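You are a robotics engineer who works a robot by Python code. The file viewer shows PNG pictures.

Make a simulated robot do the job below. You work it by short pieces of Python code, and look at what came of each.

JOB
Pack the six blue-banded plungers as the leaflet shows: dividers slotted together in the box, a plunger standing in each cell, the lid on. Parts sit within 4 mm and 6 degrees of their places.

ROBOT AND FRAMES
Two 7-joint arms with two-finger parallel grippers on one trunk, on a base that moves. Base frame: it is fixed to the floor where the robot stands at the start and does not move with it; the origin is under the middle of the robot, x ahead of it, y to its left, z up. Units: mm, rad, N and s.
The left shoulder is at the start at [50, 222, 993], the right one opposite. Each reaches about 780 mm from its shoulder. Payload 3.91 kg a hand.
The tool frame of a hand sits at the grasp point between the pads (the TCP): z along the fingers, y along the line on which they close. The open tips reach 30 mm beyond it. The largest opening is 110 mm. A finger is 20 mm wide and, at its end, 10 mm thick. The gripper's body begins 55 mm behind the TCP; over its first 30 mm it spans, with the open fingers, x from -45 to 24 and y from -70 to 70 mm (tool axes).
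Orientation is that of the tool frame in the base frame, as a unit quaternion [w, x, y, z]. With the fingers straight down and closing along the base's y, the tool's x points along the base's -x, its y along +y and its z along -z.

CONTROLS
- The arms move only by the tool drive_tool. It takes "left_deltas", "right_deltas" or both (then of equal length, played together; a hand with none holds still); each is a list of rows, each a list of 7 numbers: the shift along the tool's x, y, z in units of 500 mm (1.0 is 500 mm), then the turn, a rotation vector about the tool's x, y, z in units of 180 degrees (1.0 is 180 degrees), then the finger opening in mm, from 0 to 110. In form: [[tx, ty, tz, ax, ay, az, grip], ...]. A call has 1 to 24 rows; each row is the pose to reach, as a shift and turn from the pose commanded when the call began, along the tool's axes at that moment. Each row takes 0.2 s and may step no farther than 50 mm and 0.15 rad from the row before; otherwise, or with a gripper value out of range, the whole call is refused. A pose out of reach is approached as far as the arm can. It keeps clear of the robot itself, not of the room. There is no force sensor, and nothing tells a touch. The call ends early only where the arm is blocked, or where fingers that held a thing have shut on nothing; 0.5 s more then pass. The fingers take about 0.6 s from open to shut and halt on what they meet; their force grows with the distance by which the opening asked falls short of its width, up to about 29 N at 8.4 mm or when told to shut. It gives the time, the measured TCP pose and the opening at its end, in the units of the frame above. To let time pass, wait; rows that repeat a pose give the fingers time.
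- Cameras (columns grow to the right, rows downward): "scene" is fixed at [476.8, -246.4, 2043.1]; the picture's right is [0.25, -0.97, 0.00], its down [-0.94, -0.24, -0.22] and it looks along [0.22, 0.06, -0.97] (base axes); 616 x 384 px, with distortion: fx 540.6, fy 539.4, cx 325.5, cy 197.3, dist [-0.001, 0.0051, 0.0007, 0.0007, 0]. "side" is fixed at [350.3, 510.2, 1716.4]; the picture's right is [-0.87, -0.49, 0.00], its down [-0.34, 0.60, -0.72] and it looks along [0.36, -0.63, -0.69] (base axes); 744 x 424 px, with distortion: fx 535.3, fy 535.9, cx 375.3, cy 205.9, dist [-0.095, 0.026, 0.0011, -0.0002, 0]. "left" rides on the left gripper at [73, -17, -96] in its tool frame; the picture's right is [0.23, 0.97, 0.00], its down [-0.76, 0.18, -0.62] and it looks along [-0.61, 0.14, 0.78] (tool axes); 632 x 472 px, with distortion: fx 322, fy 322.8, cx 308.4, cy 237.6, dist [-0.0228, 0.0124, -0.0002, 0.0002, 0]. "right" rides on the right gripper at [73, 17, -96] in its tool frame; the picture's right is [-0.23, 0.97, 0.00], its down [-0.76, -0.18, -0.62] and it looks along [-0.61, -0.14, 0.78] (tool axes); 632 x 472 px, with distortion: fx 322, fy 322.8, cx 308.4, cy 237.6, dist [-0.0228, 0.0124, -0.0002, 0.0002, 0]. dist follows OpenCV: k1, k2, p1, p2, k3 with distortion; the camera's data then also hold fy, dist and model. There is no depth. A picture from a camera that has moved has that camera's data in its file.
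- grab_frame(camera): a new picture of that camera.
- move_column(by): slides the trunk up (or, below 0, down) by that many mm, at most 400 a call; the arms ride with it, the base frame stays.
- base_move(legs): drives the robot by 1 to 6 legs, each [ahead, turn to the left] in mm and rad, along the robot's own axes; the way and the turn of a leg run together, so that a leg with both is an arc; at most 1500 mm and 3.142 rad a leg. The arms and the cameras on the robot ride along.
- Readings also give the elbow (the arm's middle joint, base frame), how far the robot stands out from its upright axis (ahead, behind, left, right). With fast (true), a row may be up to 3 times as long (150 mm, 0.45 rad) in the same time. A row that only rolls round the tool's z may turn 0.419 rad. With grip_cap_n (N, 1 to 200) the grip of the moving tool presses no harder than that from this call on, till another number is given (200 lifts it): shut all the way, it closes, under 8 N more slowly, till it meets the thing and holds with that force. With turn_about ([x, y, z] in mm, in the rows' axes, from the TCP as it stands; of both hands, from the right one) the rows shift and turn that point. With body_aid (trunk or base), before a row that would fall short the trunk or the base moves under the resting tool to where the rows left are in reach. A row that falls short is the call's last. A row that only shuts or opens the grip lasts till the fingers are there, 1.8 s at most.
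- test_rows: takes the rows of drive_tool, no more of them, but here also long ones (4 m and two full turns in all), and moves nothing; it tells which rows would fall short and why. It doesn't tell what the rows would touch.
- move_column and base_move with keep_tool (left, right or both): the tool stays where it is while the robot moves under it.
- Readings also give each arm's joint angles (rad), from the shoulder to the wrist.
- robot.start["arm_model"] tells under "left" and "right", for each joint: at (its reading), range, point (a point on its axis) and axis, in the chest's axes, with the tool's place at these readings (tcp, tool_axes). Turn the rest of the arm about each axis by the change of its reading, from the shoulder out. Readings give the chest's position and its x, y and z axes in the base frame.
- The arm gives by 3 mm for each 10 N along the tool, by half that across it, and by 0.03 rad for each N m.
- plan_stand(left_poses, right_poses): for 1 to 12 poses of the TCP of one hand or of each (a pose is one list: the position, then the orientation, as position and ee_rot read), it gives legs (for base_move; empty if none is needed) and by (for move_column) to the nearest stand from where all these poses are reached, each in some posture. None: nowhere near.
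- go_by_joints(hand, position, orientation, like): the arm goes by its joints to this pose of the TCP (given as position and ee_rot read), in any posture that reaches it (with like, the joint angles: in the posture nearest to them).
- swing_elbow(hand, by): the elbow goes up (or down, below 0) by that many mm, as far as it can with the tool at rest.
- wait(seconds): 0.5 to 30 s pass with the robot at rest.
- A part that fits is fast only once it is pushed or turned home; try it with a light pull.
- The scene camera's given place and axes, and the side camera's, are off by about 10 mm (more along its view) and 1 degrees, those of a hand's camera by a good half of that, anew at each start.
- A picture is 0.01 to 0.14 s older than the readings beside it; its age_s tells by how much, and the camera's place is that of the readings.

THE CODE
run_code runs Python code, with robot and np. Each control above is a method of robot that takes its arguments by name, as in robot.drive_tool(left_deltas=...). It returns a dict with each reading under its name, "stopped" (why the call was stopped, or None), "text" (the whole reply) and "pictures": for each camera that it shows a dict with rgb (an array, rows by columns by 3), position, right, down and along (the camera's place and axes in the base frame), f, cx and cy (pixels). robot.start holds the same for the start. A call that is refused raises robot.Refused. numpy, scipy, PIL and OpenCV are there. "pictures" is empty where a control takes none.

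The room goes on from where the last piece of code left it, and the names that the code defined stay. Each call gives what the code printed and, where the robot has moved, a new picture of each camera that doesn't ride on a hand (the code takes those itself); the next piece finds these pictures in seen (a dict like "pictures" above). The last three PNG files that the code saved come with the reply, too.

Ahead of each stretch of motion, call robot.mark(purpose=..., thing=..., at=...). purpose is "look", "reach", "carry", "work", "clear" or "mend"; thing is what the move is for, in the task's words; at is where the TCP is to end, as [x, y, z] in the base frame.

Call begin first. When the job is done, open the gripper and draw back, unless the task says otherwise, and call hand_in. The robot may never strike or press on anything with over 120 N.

Request:
begin()

```text
The code runs in /workdir/runs/start0.
time: 0.0
left_position: [388.9, 108.2, 1169.2]
left_ee_rot: [0.001, 0.0, 1.0, 0.0]
left_width: 110.1
left_joint angles: [2.513, 0.332, -1.787, 1.161, -0.771, 2.011, -2.227]
left_elbow: [225.0, 300.8, 1223.0]
right_position: [410.2, -327.0, 999.3]
right_ee_rot: [0.0, 0.0, 1.0, 0.0]
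right_width: 109.7
right_joint angles: [2.004, 1.066, -1.482, 1.665, -1.299, 2.011, -2.471]
right_elbow: [195.6, -470.2, 1061.4]
trunk travel left (down, up): [-235.0, 247.0]
robot x, y, heading: [3.0, 1.9, -0.001]
stands out: [458.0, 293.0, 370.0, 536.0]
chest position: [-0.2, -0.8, 993.3]
chest axes: [[1.0, 0.0, 0.0], [0.0, 1.0, 0.0], [0.0, 0.0, 1.0]]
at 0 s; pictures: scene, side
```

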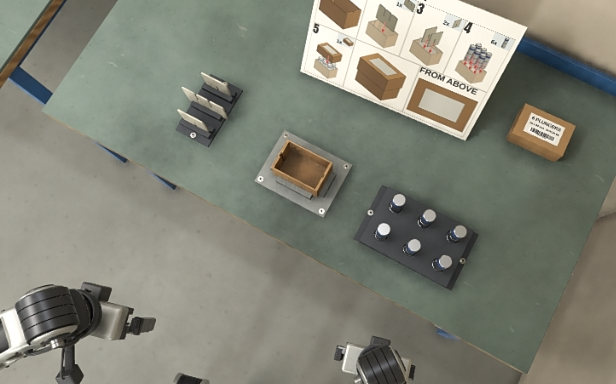

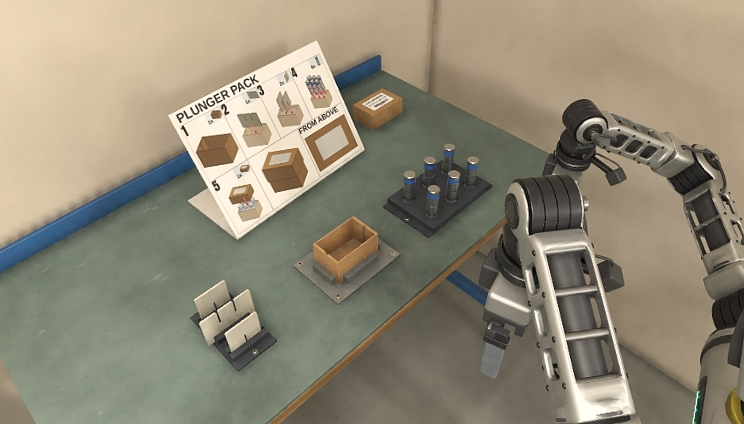

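```python
import cv2, pprint
from PIL import Image
print(robot.start.keys())
for k,v in robot.start.items():
    if k not in('pictures',): print(k, v)
for k,p in robot.start['pictures'].items():
    print(k,{a:b for a,b in p.items() if a!='rgb'})
def crop(p,x0,y0,x1,y1,s,name):
    im=p['rgb'] if isinstance(p,dict) else p
    c=cv2.resize(im[y0:y1,x0:x1],None,fx=s,fy=s,interpolation=cv2.INTER_CUBIC)
    Image.fromarray(c).save(name)
P=robot.start['pictures']
crop(P['side'],160,30,420,250,5,'a.png')
crop(P['scene'],290,0,590,170,4,'b.png')
```

```text
dict_keys(['stopped', 'text', 'time', 'left_position', 'left_ee_rot', 'left_width', 'left_joint angles', 'left_elbow', 'right_position', 'right_ee_rot', 'right_width', 'right_joint angles', 'right_elbow', 'trunk travel left (down, up)', 'robot x, y, heading', 'stands out', 'chest position', 'chest axes', 'pictures', 'arm_model'])
stopped None
text time: 0.0
left_position: [388.9, 108.2, 1169.2]
left_ee_rot: [0.001, 0.0, 1.0, 0.0]
left_width: 110.1
left_joint angles: [2.513, 0.332, -1.787, 1.161, -0.771, 2.011, -2.227]
left_elbow: [225.0, 300.8, 1223.0]
right_position: [410.2, -327.0, 999.3]
right_ee_rot: [0.0, 0.0, 1.0, 0.0]
right_width: 109.7
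right_joint angles: [2.004, 1.066, -1.482, 1.665, -1.299, 2.011, -2.471]
right_elbow: [195.6, -470.2, 1061.4]
trunk travel left (down, up): [-235.0, 247.0]
robot x, y, heading: [3.0, 1.9, -0.001]
stands out: [458.0, 293.0, 370.0, 536.0]
chest position: [-0.2, -0.8, 993.3]
chest axes: [[1.0, 0.0, 0.0], [0.0, 1.0, 0.0], [0.0, 0.0, 1.0]]
time 0.0
left_position [388.9, 108.2, 1169.2]
left_ee_rot [0.001, 0.0, 1.0, 0.0]
left_width 110.1
left_joint angles [2.513, 0.332, -1.787, 1.161, -0.771, 2.011, -2.227]
left_elbow [225.0, 300.8, 1223.0]
right_position [410.2, -327.0, 999.3]
right_ee_rot [0.0, 0.0, 1.0, 0.0]
right_width 109.7
right_joint angles [2.004, 1.066, -1.482, 1.665, -1.299, 2.011, -2.471]
right_elbow [195.6, -470.2, 1061.4]
trunk travel left (down, up) [-235.0, 247.0]
robot x, y, heading [3.0, 1.9, -0.001]
stands out [458.0, 293.0, 370.0, 536.0]
chest position [-0.2, -0.8, 993.3]
chest axes [[1.0, 0.0, 0.0], [0.0, 1.0, 0.0], [0.0, 0.0, 1.0]]
arm_model {'left': {'at': [2.51327, 0.33179, -1.78669, 1.16047, -0.77126, 2.00992, -2.22617], 'range': [[-1.15192, 2.96706], [-0.40143, 2.56563], [-2.56563, 2.56563], [0.03491, 2.51327], [-2.86234, 2.86234], [-2.00713, 2.00713], [-3.00197, 3.00197]], 'point': [[50.0, 157.8, 0.0], [50.0, 222.2, 0.0], [99.6, 251.3, 68.3], [222.6, 300.7, 230.3], [280.8, 248.0, 282.5], [388.9, 107.5, 365.8], [388.9, 107.5, 310.8]], 'axis': [[0.0, -1.0, 0.0], [-0.809, 0.0, 0.5878], [-0.5558, -0.3257, -0.7649], [0.7492, 0.2025, -0.6306], [-0.5521, 0.717, -0.4257], [0.7923, 0.6102, 0.0002], [-0.0005, 0.0003, 1.0]], 'slides': [False, False, False, False, False, False, False], 'tcp': [389.0, 107.5, 175.8], 'tool_axes': [[-1.0, -0.0009, -0.0005], [-0.0009, 1.0, -0.0003], [0.0005, -0.0003, -1.0]]}, 'right': {'at': [2.00329, 1.06587, -1.48161, 1.6647, -1.298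, 2.00992, -2.47139], 'range': [[-1.15192, 2.96706], [-0.40143, 2.56563], [-2.56563, 2.56563], [0.03491, 2.51327], [-2.86234, 2.86234], [-2.00713, 2.00713], [-3.00197, 3.00197]], 'point': [[50.0, -157.8, 0.0], [50.0, -222.2, 0.0], [89.2, -300.4, 18.1], [195.8, -473.1, 69.3], [271.4, -437.8, 113.3], [410.3, -327.8, 196.6], [410.3, -327.8, 141.6]], 'axis': [[0.0, -1.0, 0.0], [0.4191, 0.0, -0.908], [0.4392, -0.8752, 0.2027], [-0.4882, -0.0431, 0.8717], [0.7097, 0.5617, 0.4252], [-0.6207, 0.784, 0.0002], [-0.0001, 0.0002, -1.0]], 'slides': [False, False, False, False, False, False, False], 'tcp': [410.3, -327.8, 6.6], 'tool_axes': [[-1.0, 0.0005, 0.0001], [0.0005, 1.0, 0.0002], [-0.0001, 0.0002, -1.0]]}}
scene {'position': array([ 476.8, -246.4, 2043.1]), 'right': array([ 0.2479, -0.9688,  0.    ]), 'down': array([-0.9445, -0.2417, -0.2223]), 'along': array([ 0.2154,  0.0551, -0.975 ]), 'f': 540.6, 'cx': 325.5, 'cy': 197.3, 'fy': 539.4, 'dist': array([-0.001 ,  0.0051,  0.0007,  0.0007,  0.    ]), 'model': 'radial', 'age_s': 0.077}
right {'position': array([ 337.2, -309.7, 1094.6]), 'right': array([ 0.2266,  0.974 , -0.002 ]), 'down': array([ 0.7631, -0.1763,  0.6219]), 'along': array([ 0.6053, -0.1425, -0.7832]), 'f': 322.0, 'cx': 308.4, 'cy': 237.6, 'fy': 322.8, 'dist': array([-0.0228,  0.0124, -0.0002,  0.0002,  0.    ]), 'model': 'radial', 'age_s': 0.019}
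left {'position': array([ 316.3,   92.1, 1264.8]), 'right': array([-2.277e-01,  9.737e-01, -4.000e-04]), 'down': array([0.7615, 0.1783, 0.6232]), 'along': array([ 0.6068,  0.1416, -0.7821]), 'f': 322.0, 'cx': 308.4, 'cy': 237.6, 'fy': 322.8, 'dist': array([-0.0228,  0.0124, -0.0002,  0.0002,  0.    ]), 'model': 'radial', 'age_s': 0.027}
side {'position': array([ 350.3,  510.2, 1716.4]), 'right': array([-0.8693, -0.4942,  0.    ]), 'down': array([-0.3419,  0.6014, -0.7221]), 'along': array([ 0.3569, -0.6277, -0.6918]), 'f': 535.3, 'cx': 375.3, 'cy': 205.9, 'fy': 535.9, 'dist': array([-0.095 ,  0.026 ,  0.0011, -0.0002,  0.    ]), 'model': 'radial', 'age_s': 0.107}
at 0 s; pictures: a.png, b.png
```

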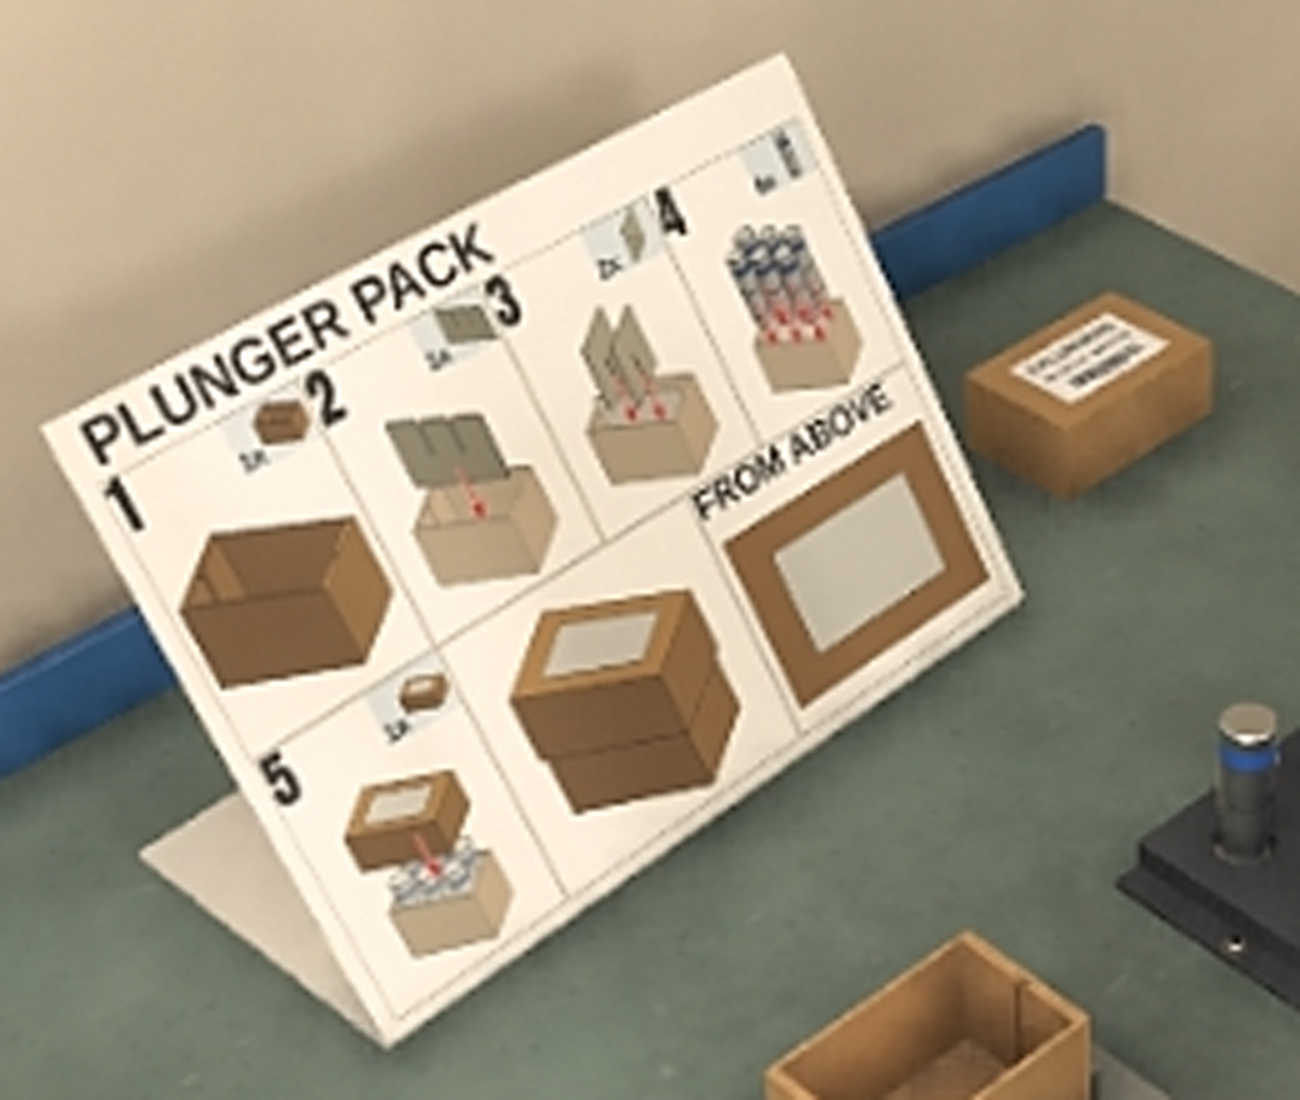

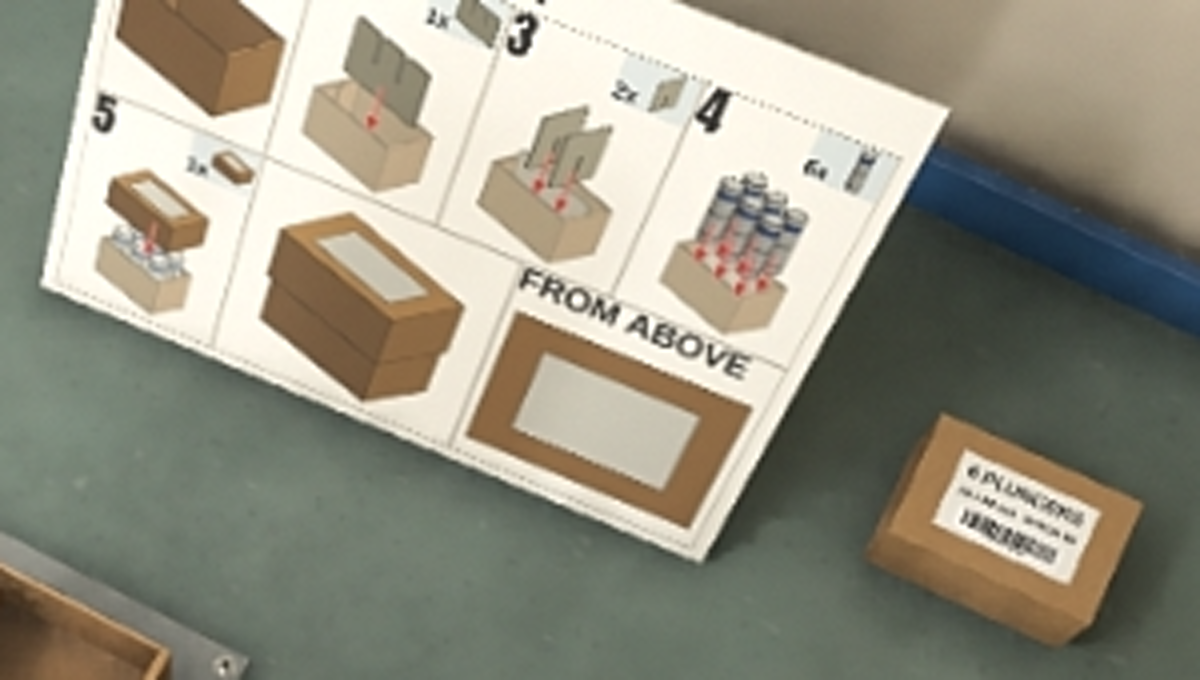

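```python
def avg(cam,n=6):
    ims=[];
    for i in range(n):
        r=robot.grab_frame(camera=cam); p=r['pictures'][cam]; ims.append(p['rgb'].astype(float))
    p=dict(p); p['rgb']=np.clip(np.mean(ims,0),0,255).round().astype(np.uint8); return p
S0={c:avg(c) for c in ['scene','side','left','right']}
crop(S0['side'],180,200,420,380,6,'a.png')
crop(S0['scene'],160,60,370,230,6,'b.png')
Image.fromarray(np.hstack([S0['left']['rgb'],S0['right']['rgb']])).save('c.png')
```

```text
at 0 s; pictures: a.png, b.png, c.png
```

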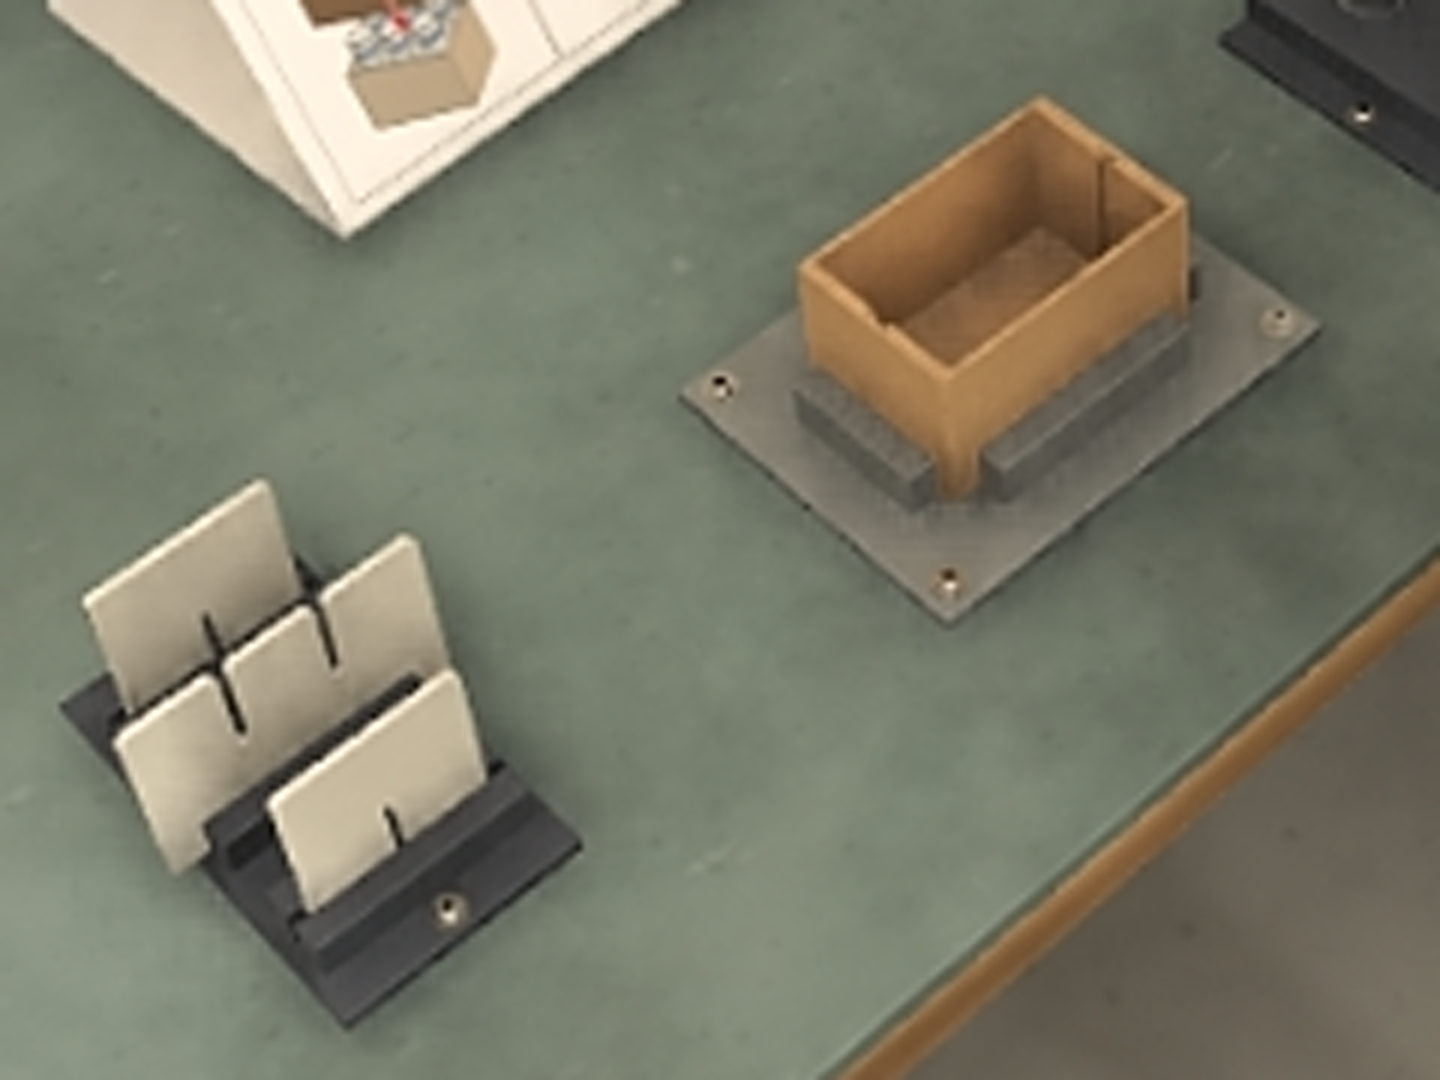

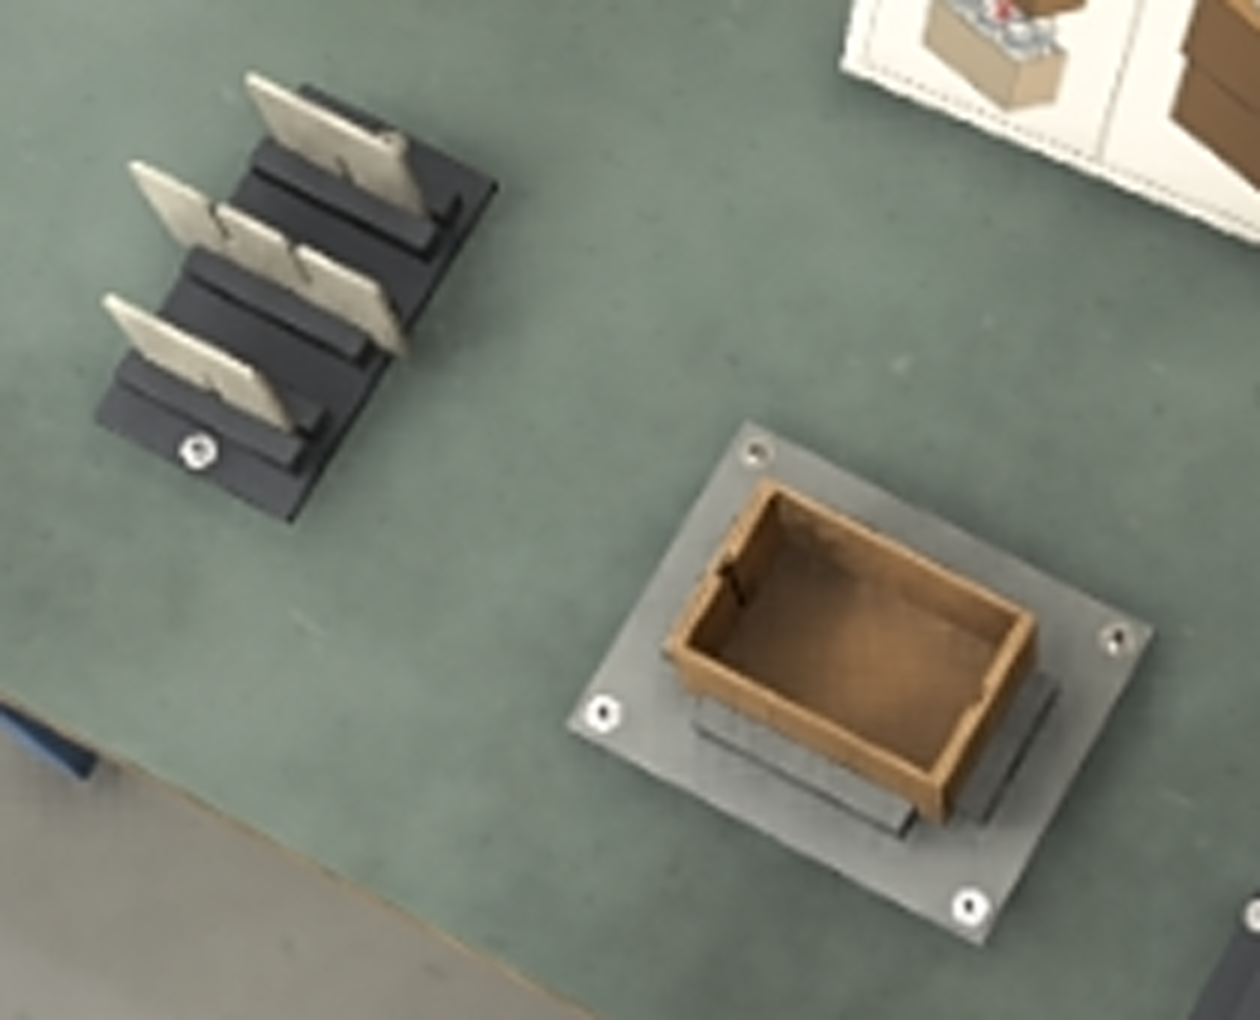

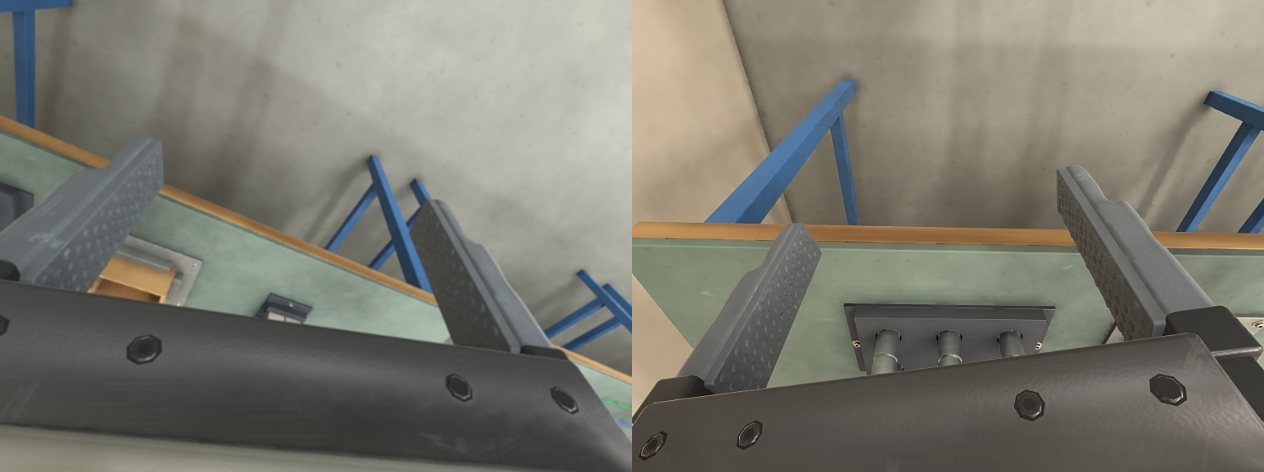

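```python
crop(S0['side'],330,70,510,250,7,'a.png')
crop(S0['scene'],340,170,500,300,8,'b.png')
crop(S0['scene'],490,85,600,175,10,'c.png')
```

```text
at 0 s; pictures: a.png, b.png, c.png
```

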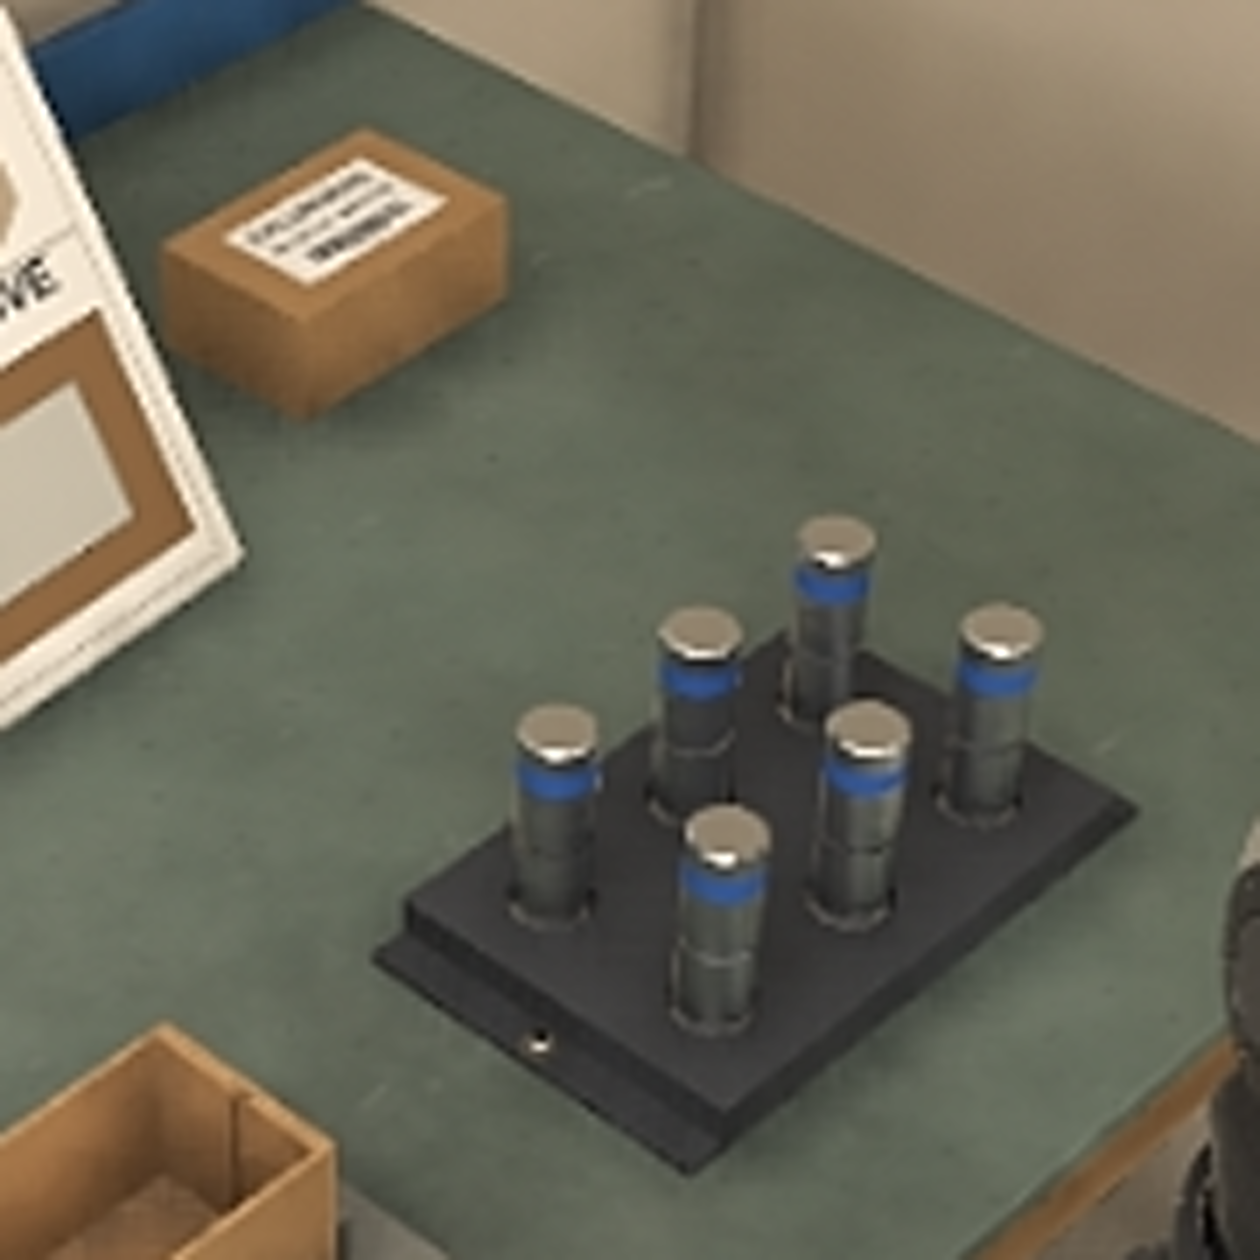

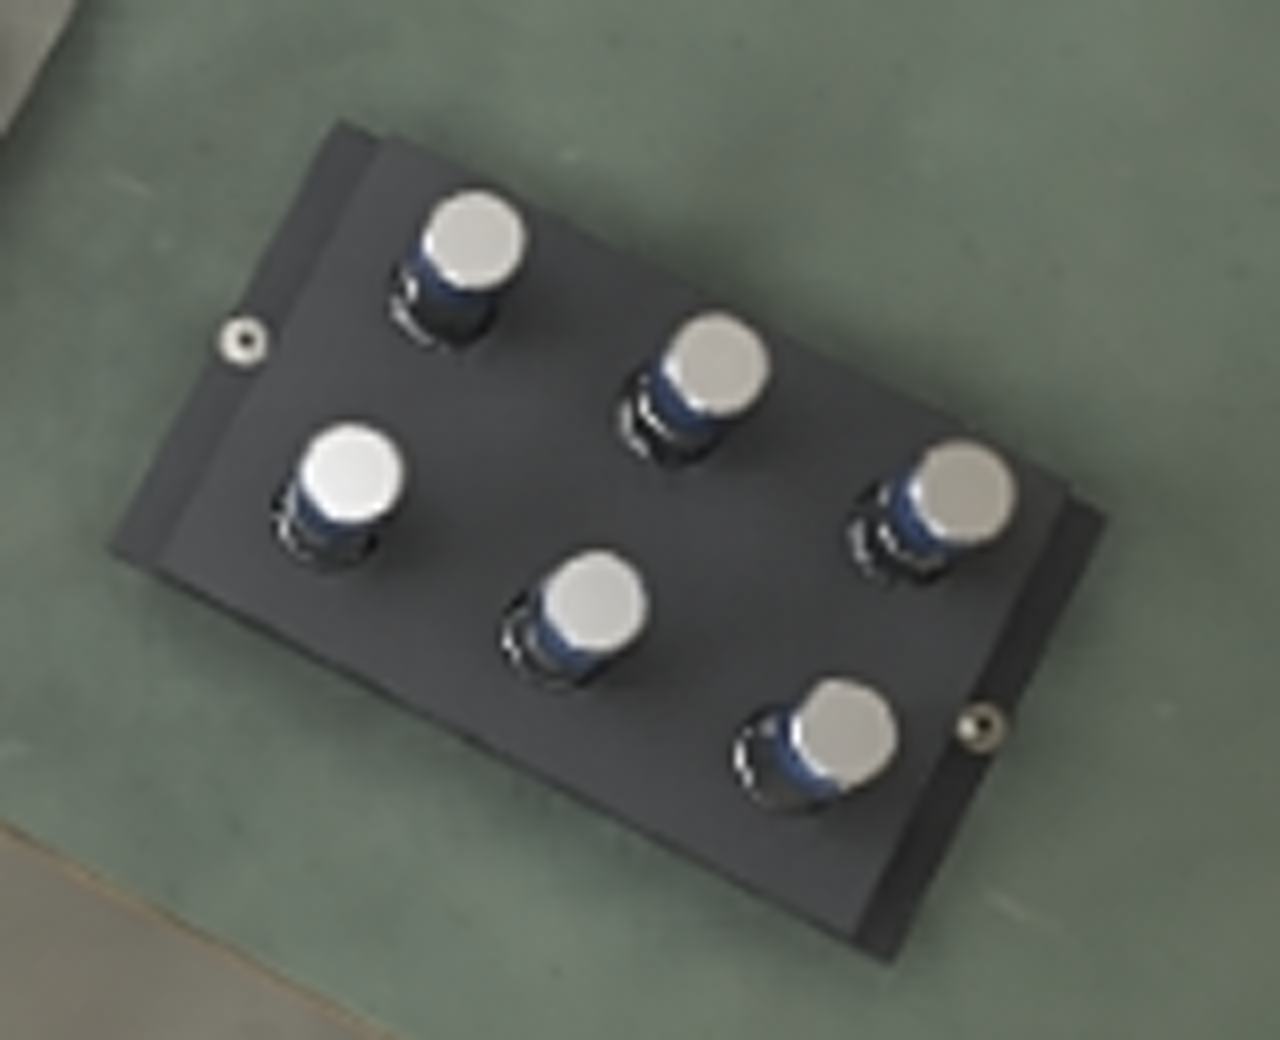

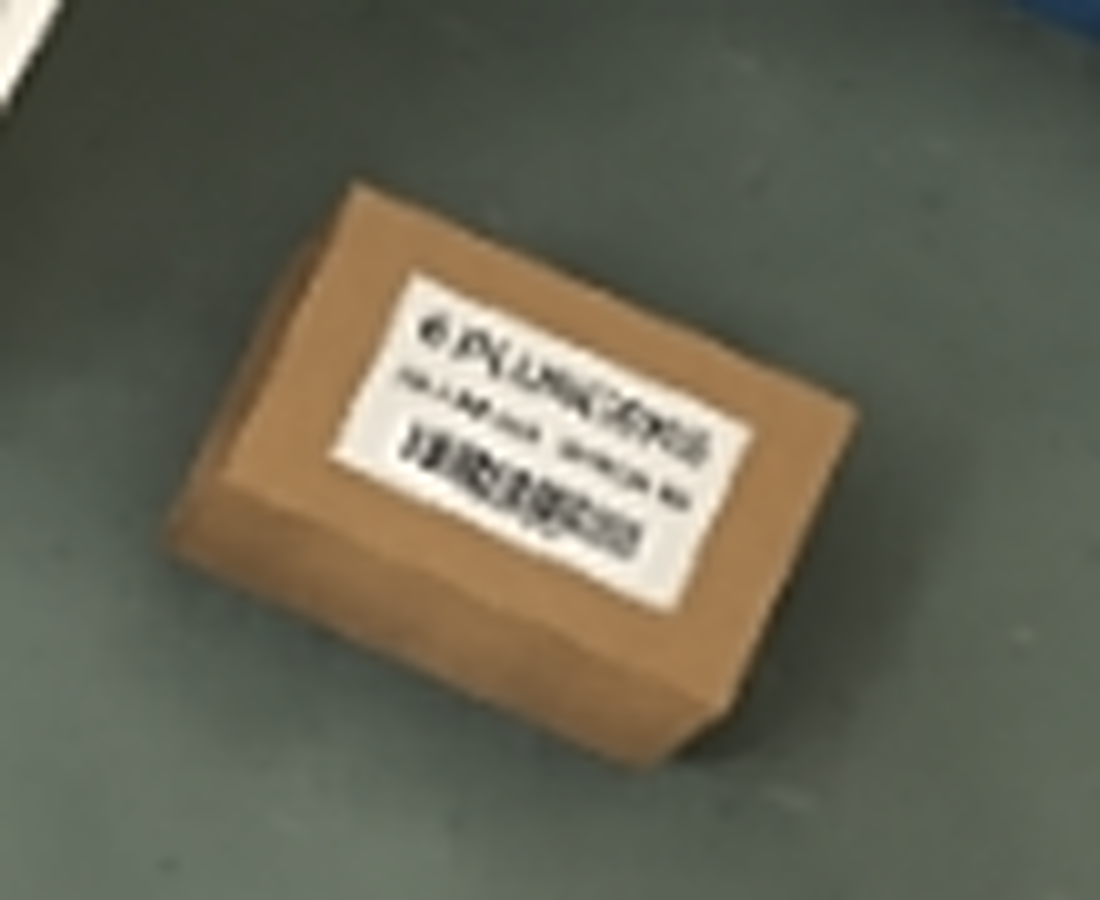

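```python
from scipy.spatial.transform import Rotation as Rot
from scipy.optimize import least_squares
np.set_printoptions(precision=2,suppress=True,linewidth=150)
def K(p): return np.array([[p['f'],0,p['cx']],[0,p.get('fy',p['f']),p['cy']],[0,0,1.]])
def Rc(p):
    M=np.array([p['right'],p['down'],p['along']]).T
    u,s,vt=np.linalg.svd(M); return u@vt
def ray(p,uv):
    n=cv2.undistortPointsIter(np.array([[uv]],float),K(p),np.array(p['dist']),None,None,(3,50,1e-9))[0,0]
    d=Rc(p)@np.array([n[0],n[1],1]); return np.array(p['position'],float),d/np.linalg.norm(d)
def proj(p,X):
    X=np.atleast_2d(X); c=(X-p['position'])@Rc(p)
    x=c[:,0]/c[:,2];y=c[:,1]/c[:,2];k1,k2,p1,p2,k3=p['dist'];r2=x*x+y*y
    f=1+k1*r2+k2*r2*r2
    xd=x*f+2*p1*x*y+p2*(r2+2*x*x); yd=y*f+p1*(r2+2*y*y)+2*p2*x*y
    return np.stack([p['f']*xd+p['cx'],p['fy']*yd+p['cy']],1)
def tri(obs):
    A=np.zeros((3,3));b=np.zeros(3);rs=[ray(p,uv) for p,uv in obs]
    for o,d in rs:
        M=np.eye(3)-np.outer(d,d);A+=M;b+=M@o
    X=np.linalg.solve(A,b)
    return X,[np.linalg.norm(np.cross(X-o,d)) for o,d in rs]
def onz(p,uv,z):
    o,d=ray(p,uv); return o+d*(z-o[2])/d[2]
def un(c,xy): return (c[0]+(xy[0]+.5)/c[2]-.5,c[1]+(xy[1]+.5)/c[2]-.5)
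c1=(160,60,6);d1=(180,200,6);c2=(340,170,8);d2=(330,70,7);c3=(490,85,10)
pts={
'sFL':(un(c1,(757,451)),un(d1,(721,386))),'sNL':(un(c1,(603,712)),un(d1,(949,581))),'sNR':(un(c1,(969,906)),un(d1,(1278,320))),
'bFL':(un(c1,(767,481)),un(d1,(800,268))),'bFR':(un(c1,(1037,615)),un(d1,(1041,95))),'bNR':(un(c1,(940,790)),un(d1,(1188,201))),'bNL':(un(c1,(670,647)),un(d1,(949,379))),
'pFL':(un(c1,(749,421)),un(d1,(680,395))),'pNL':(un(c1,(568,722)),un(d1,(949,626))),'pNR':(un(c1,(983,944)),un(d1,(1323,324))),
'rs':(un(c1,(198,451)),un(d1,(449,909))),
'rNL':(un(c1,(95,416)),un(d1,(348,1024))),'rNR':(un(c1,(290,519)),un(d1,(582,843))),
'dFl':(un(c1,(250,77)),un(d1,(87,603))),'dFr':(un(c1,(403,148)),un(d1,(264,482))),
'dLl':(un(c1,(133,166)),un(d1,(116,742))),'dLr':(un(c1,(376,286)),un(d1,(409,537))),
'dNl':(un(c1,(107,299)),un(d1,(271,803))),'dNr':(un(c1,(258,375)),un(d1,(452,672))),
'P0':(un(c2,(475,240)),un(d2,(558,731))),'P1':(un(c2,(717,364)),un(d2,(701,632))),'P2':(un(c2,(963,492)),un(d2,(837,540))),
'P3':(un(c2,(352,472)),un(d2,(728,832))),'P4':(un(c2,(596,601)),un(d2,(868,728))),'P5':(un(c2,(844,732)),un(d2,(1002,630))),
'ps':(un(c2,(243,341)),un(d2,(540,1042))),
'lFL':(un(c3,(357,180)),un(d2,(161,248))),'lFR':(un(c3,(861,406)),un(d2,(365,127))),'lNR':(un(c3,(727,705)),un(d2,(510,201))),'lNL':(un(c3,(222,472)),un(d2,(304,322))),
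'lbNL':(un(c3,(165,542)),un(d2,(304,423))),'lbNR':(un(c3,(648,773)),un(d2,(506,296))),
'labFL':(un(c3,(415,272)),un(d2,(224,238))),'labFR':(un(c3,(754,428)),un(d2,(360,157))),'labNR':(un(c3,(672,612)),un(d2,(448,202))),'labNL':(un(c3,(331,455)),un(d2,(311,285))),
'leafBR':(un((290,0,4),(703,562)),un((160,30,5),(1025,596))),'leafBL':(un((290,0,4),(41,285)),un((160,30,5),(388,1048))),'leafTR':(un((290,0,4),(951,109)),un((160,30,5),(783,53))),
}
X0={}
for k,(a,b) in pts.items():
    X,e=tri([(S0['scene'],a),(S0['side'],b)]);X0[k]=X;print(k,X,round(e[0],1))
```

```text
sFL [861.47 -51.89 836.94] 5.1
sNL [745.6  -21.66 834.03] 4.7
sNR [ 704.64 -177.65  836.74] 6.1
bFL [831.61 -68.49 899.56] 4.3
bFR [ 803.56 -178.61  902.64] 6.0
bNR [ 731.88 -160.43  900.96] 5.4
bNL [760.36 -51.14 900.67] 4.7
pFL [874.71 -44.61 831.52] 4.8
pNL [738.73  -8.91 828.85] 5.6
pNR [ 691.52 -186.42  833.6 ] 6.9
rs [811.27 162.66 832.91] 2.2
rNL [816.22 208.21 827.57] 2.6
rNR [793.36 120.36 827.96] 3.5
dFl [939.15 163.72 906.6 ] 1.9
dFr [924.53  98.7  906.03] 3.2
dLl [895.25 196.89 905.04] 0.6
dLr [868.9   92.59 906.43] 2.8
dNl [841.   189.6  905.13] 1.3
dNr [825.09 125.54 904.88] 2.4
P0 [ 750.24 -336.64  925.85] 7.1
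P1 [ 732.32 -405.5   926.45] 8.0
P2 [ 713.96 -474.69  926.51] 8.9
P3 [ 681.23 -319.06  925.93] 7.4
P4 [ 663.44 -388.01  925.79] 7.8
P5 [ 645.18 -457.13  926.05] 8.6
ps [ 727.17 -286.31  837.71] 7.3
lFL [1049.91 -570.22  885.31] 11.1
lFR [1022.61 -688.87  887.  ] 11.7
lNR [ 945.57 -671.52  884.32] 12.3
lNL [ 973.14 -552.59  885.22] 10.7
lbNL [ 975.36 -556.2   833.61] 10.7
lbNR [ 945.87 -673.96  835.79] 11.2
labFL [1029.91 -586.11  887.42] 11.2
labFR [1011.7  -666.04  887.66] 11.1
labNR [ 964.59 -655.46  886.23] 11.1
labNL [ 982.94 -575.41  886.04] 10.7
leafBR [ 946.95 -463.22  839.75] 9.7
leafBL [1027.79  -41.95  835.06] 5.3
leafTR [1093.57 -485.73 1108.58] 8.5
at 0 s; pictures: none, as the robot has not moved
```

```python
crop(S0['scene'],0,240,616,384,2.3,'a.png')
crop(S0['side'],430,80,744,424,3.5,'b.png')
th=np.radians(-14.0);U=np.array([np.cos(th),np.sin(th),0]);V=np.array([-np.sin(th),np.cos(th),0]);Z=np.array([0,0,1.])
def uv(X): return np.array([X@U,X@V,X[2]])
for px in [(160,176),(260,230),(340,273),(527,374),(45,113),(616,182)]:
    X=onz(S0['scene'],px,830);print('edge',X,uv(X))
for c,px in [('right',(218,80)),('right',(578,97)),('left',(373,156)),('left',(416,180)),('left',(20,5)),('scene',(440,335)),('scene',(172,188))]:
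    X=onz(S0[c],px,20);print('foot',X,uv(X))
for k in X0: print(k,uv(X0[k]))
```

```text
edge [698.8  207.46 830.  ] [627.85 370.35 830.  ]
edge [634.   -52.67 830.  ] [627.9  102.28 830.  ]
edge [ 584.72 -252.15  830.  ] [ 628.35 -103.21  830.  ]
edge [ 475.31 -691.62  830.  ] [ 628.51 -556.08  830.  ]
edge [779.42 522.92 830.  ] [629.76 695.95 830.  ]
edge [ 946.94 -819.94  830.  ] [1117.17 -566.5   830.  ]
foot [ 501.7  -636.68   20.  ] [ 640.82 -496.39   20.  ]
foot [805.65 460.54  20.  ] [670.31 641.76  20.  ]
foot [803.88 479.    20.  ] [664.12 659.25  20.  ]
foot [865.51 699.34  20.  ] [670.61 887.95  20.  ]
foot [ 577.94 -782.85   20.  ] [ 750.16 -619.78   20.  ]
foot [ 529.61 -661.22   20.  ] [ 673.84 -513.45   20.  ]
foot [812.81 450.55  20.  ] [679.67 633.81  20.  ]
sFL [848.43 158.06 836.94]
sNL [728.69 159.36 834.03]
sNR [726.69  -1.91 836.74]
bFL [823.48 134.73 899.56]
bFR [822.9   21.1  902.64]
bNR [748.95  21.39 900.96]
bNL [750.14 134.32 900.67]
pFL [859.52 168.33 831.52]
pNL [718.94 170.07 828.85]
pNR [716.08 -13.59 833.6 ]
rs [747.83 354.09 832.91]
rNL [741.61 399.49 827.57]
rNR [740.68 308.71 827.96]
dFl [871.65 386.06 906.6 ]
dFr [873.19 319.44 906.03]
dLl [821.03 407.62 905.04]
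dLr [820.69 300.04 906.43]
dNl [770.15 387.42 905.13]
dNr [770.22 321.42 904.88]
P0 [ 809.39 -145.15  925.85]
P1 [ 808.66 -216.29  926.45]
P2 [ 807.59 -287.87  926.51]
P3 [ 738.18 -144.78  925.93]
P4 [ 737.6  -215.98  925.79]
P5 [ 736.61 -287.47  926.05]
ps [ 774.83 -101.88  837.71]
lFL [1156.67 -299.29  885.31]
lFR [1158.88 -421.01  887.  ]
lNR [1079.94 -422.82  884.32]
lNL [1077.92 -300.75  885.22]
lbNL [1080.94 -303.72  833.61]
lbNR [1080.82 -425.11  835.79]
labFL [1141.11 -319.54  887.42]
labFR [1142.78 -401.5   887.66]
labNR [1094.51 -402.63  886.23]
labNL [1092.95 -320.53  886.04]
leafBR [1030.88 -220.37  839.75]
leafBL [1007.41  207.94  835.06]
leafTR [1178.6  -206.74 1108.58]
at 0 s; pictures: a.png, b.png
```

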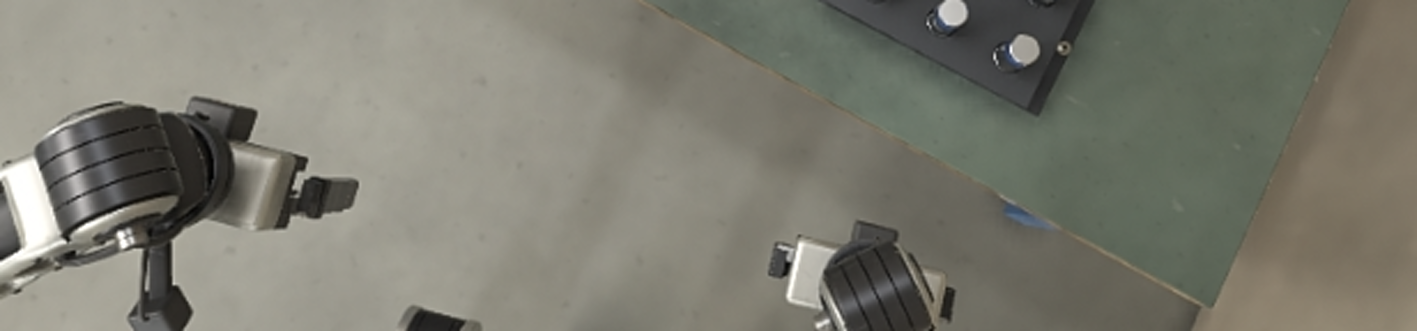

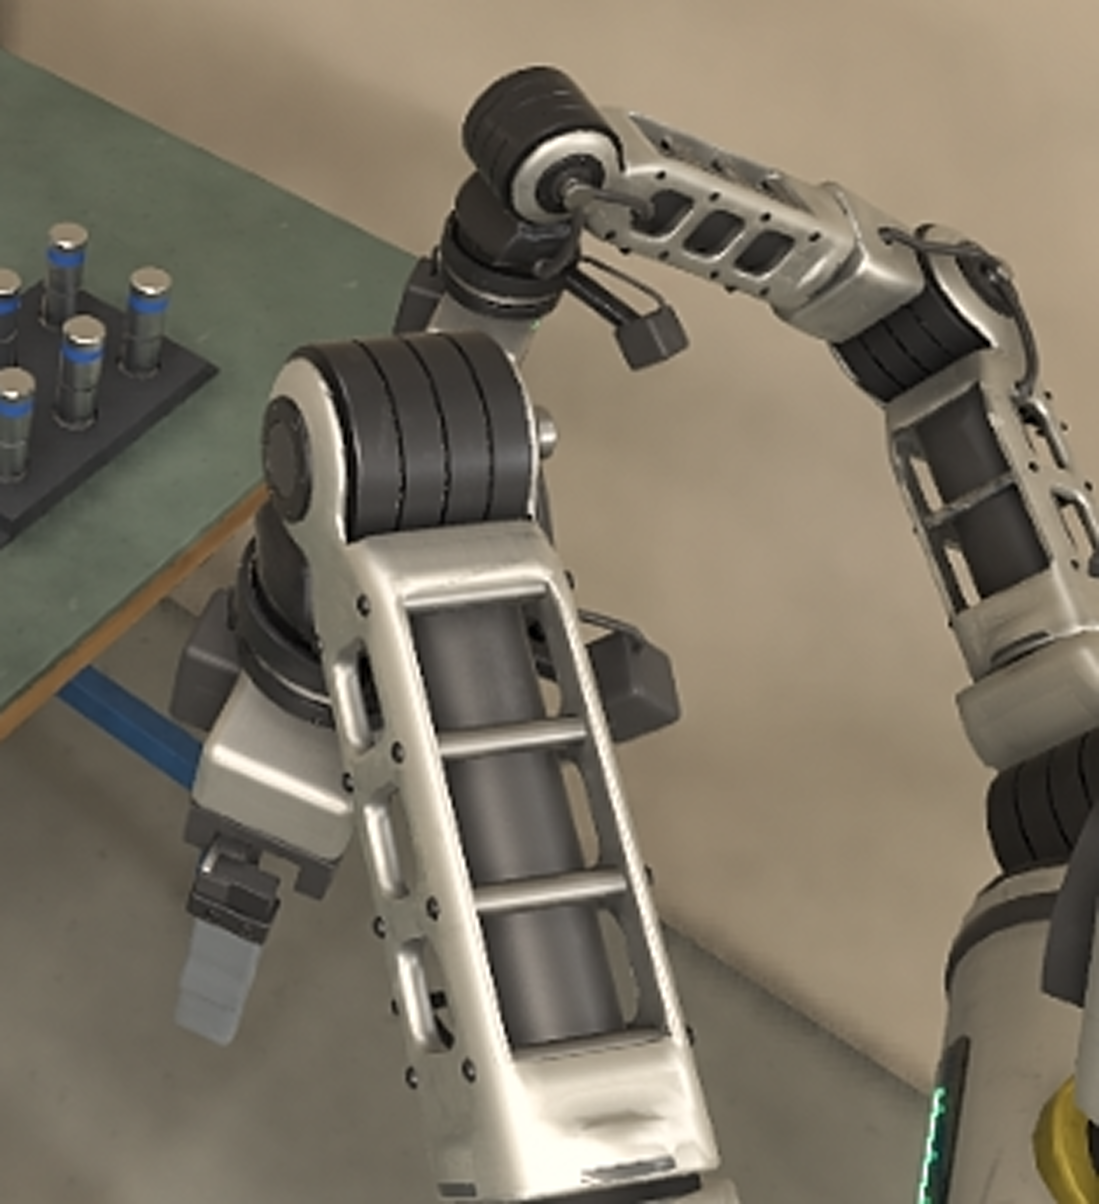

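```python
robot.mark(purpose='reach',thing='long divider',at=[882,145,915])
r=robot.move_column(by=130)
r=robot.base_move(legs=[[373,-0.244]])
print(r['text'])
ST=r
S1={c:avg(c,4) for c in ['left','right']}
for c in S1: crop(S1[c],0,0,632,472,2,c+'.png')
```

```text
time: 4.6
left_position: [771.1, -33.7, 1299.3]
left_ee_rot: [0.0, 0.12, 0.993, 0.0]
left_width: 110.1
left_joint angles: [2.515, 0.33, -1.789, 1.159, -0.77, 2.009, -2.227]
left_elbow: [654.7, 189.6, 1352.2]
right_position: [687.2, -459.8, 1130.0]
right_ee_rot: [0.0, 0.121, 0.993, -0.001]
right_width: 109.7
right_joint angles: [2.005, 1.066, -1.484, 1.667, -1.297, 2.009, -2.471]
right_elbow: [444.5, -550.2, 1192.7]
trunk travel left (down, up): [-365.0, 117.0]
robot x, y, heading: [366.2, -43.0, -0.239]
stands out: [457.0, 293.0, 370.0, 536.0]
chest position: [367.4, -44.2, 1123.0]
chest axes: [[0.971, -0.2392, 0.0005], [0.2392, 0.971, -0.0002], [-0.0005, 0.0003, 1.0]]
at 5 s; pictures: scene, side, left.png, right.png
```

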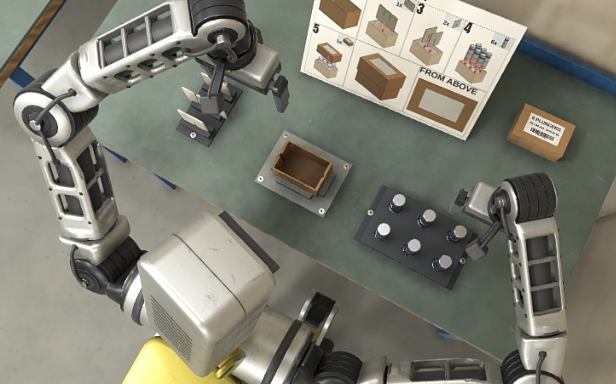

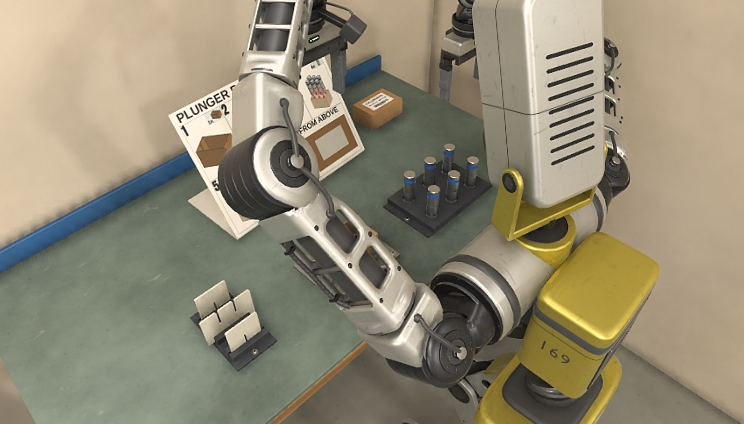

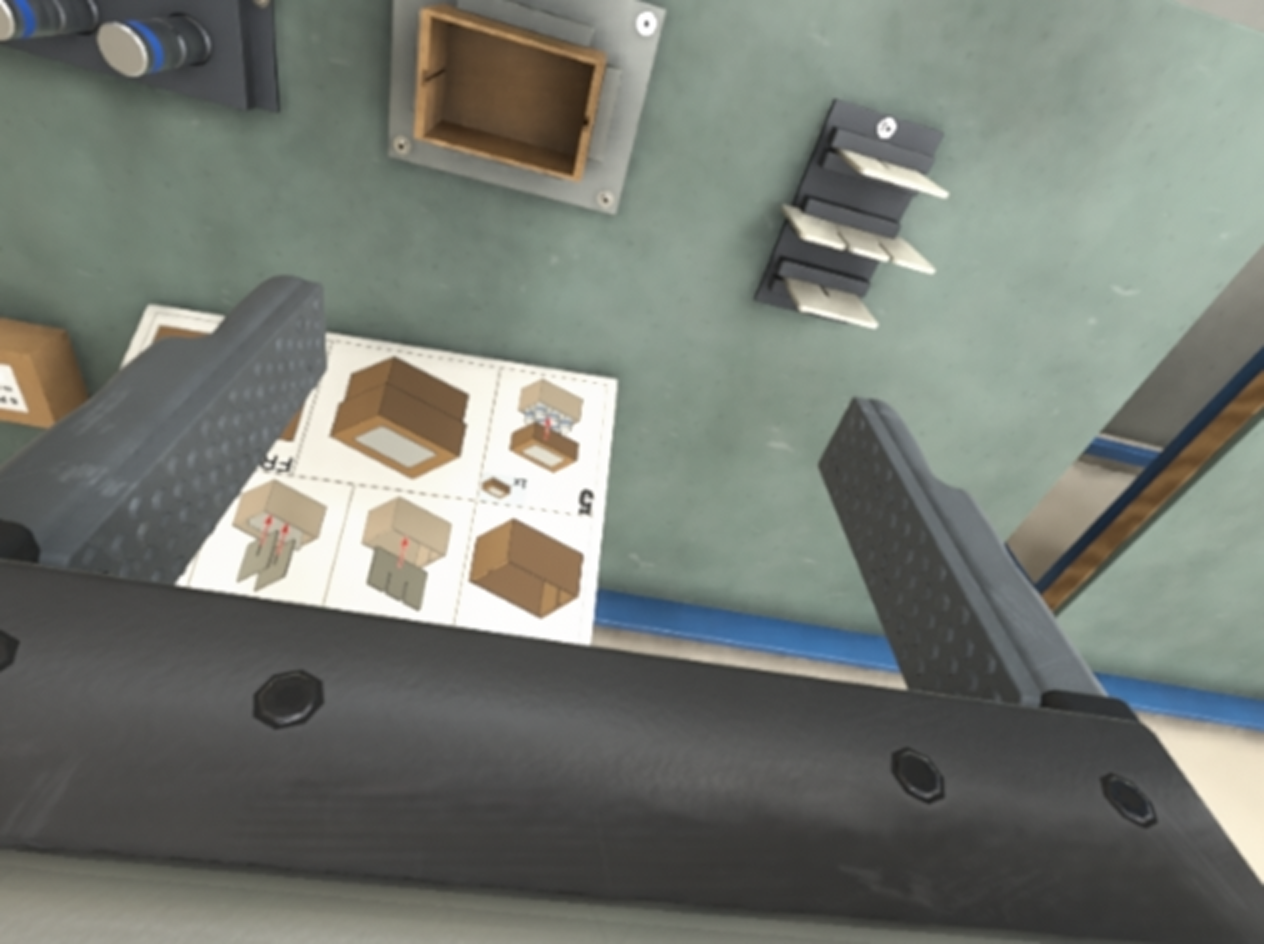

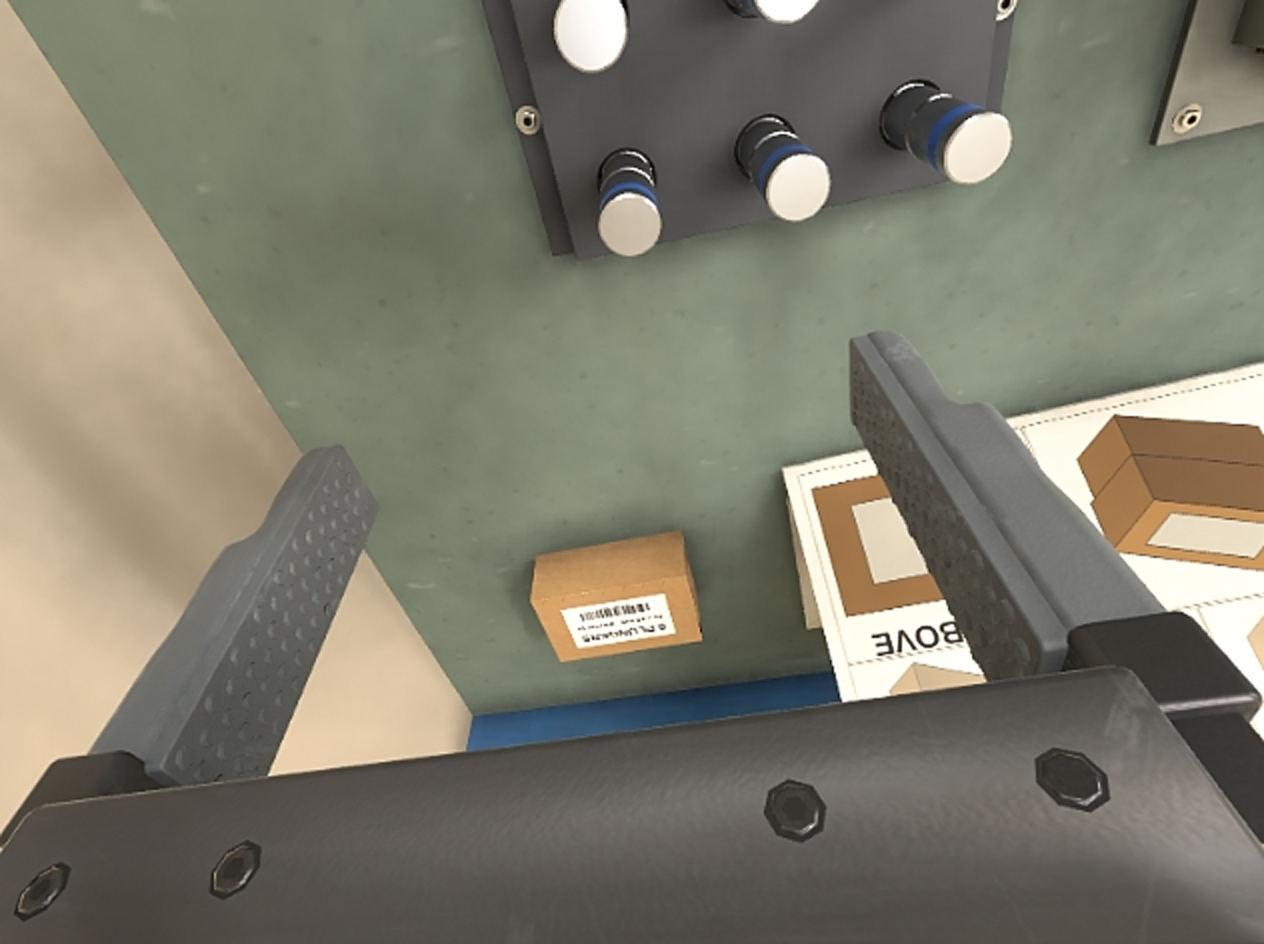

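```python
crop(S1['left'],180,0,350,120,8,'a.png')
crop(S1['left'],365,40,495,175,8,'b.png')
crop(S1['right'],240,220,420,345,7,'c.png')
print({a:b for a,b in S1['left'].items() if a!='rgb'})
print(robot.grab_frame(camera='left')['text'])
```

```text
{'position': array([ 697.1,  -30.3, 1394.6]), 'right': array([ 0.01,  1.  , -0.  ]), 'down': array([ 0.78, -0.01,  0.62]), 'along': array([ 0.62, -0.01, -0.78]), 'f': 322.0, 'cx': 308.4, 'cy': 237.6, 'fy': 322.8, 'dist': array([-0.02,  0.01, -0.  ,  0.  ,  0.  ]), 'model': 'radial', 'age_s': 0.038}
taken
at 5 s; pictures: a.png, b.png, c.png
```

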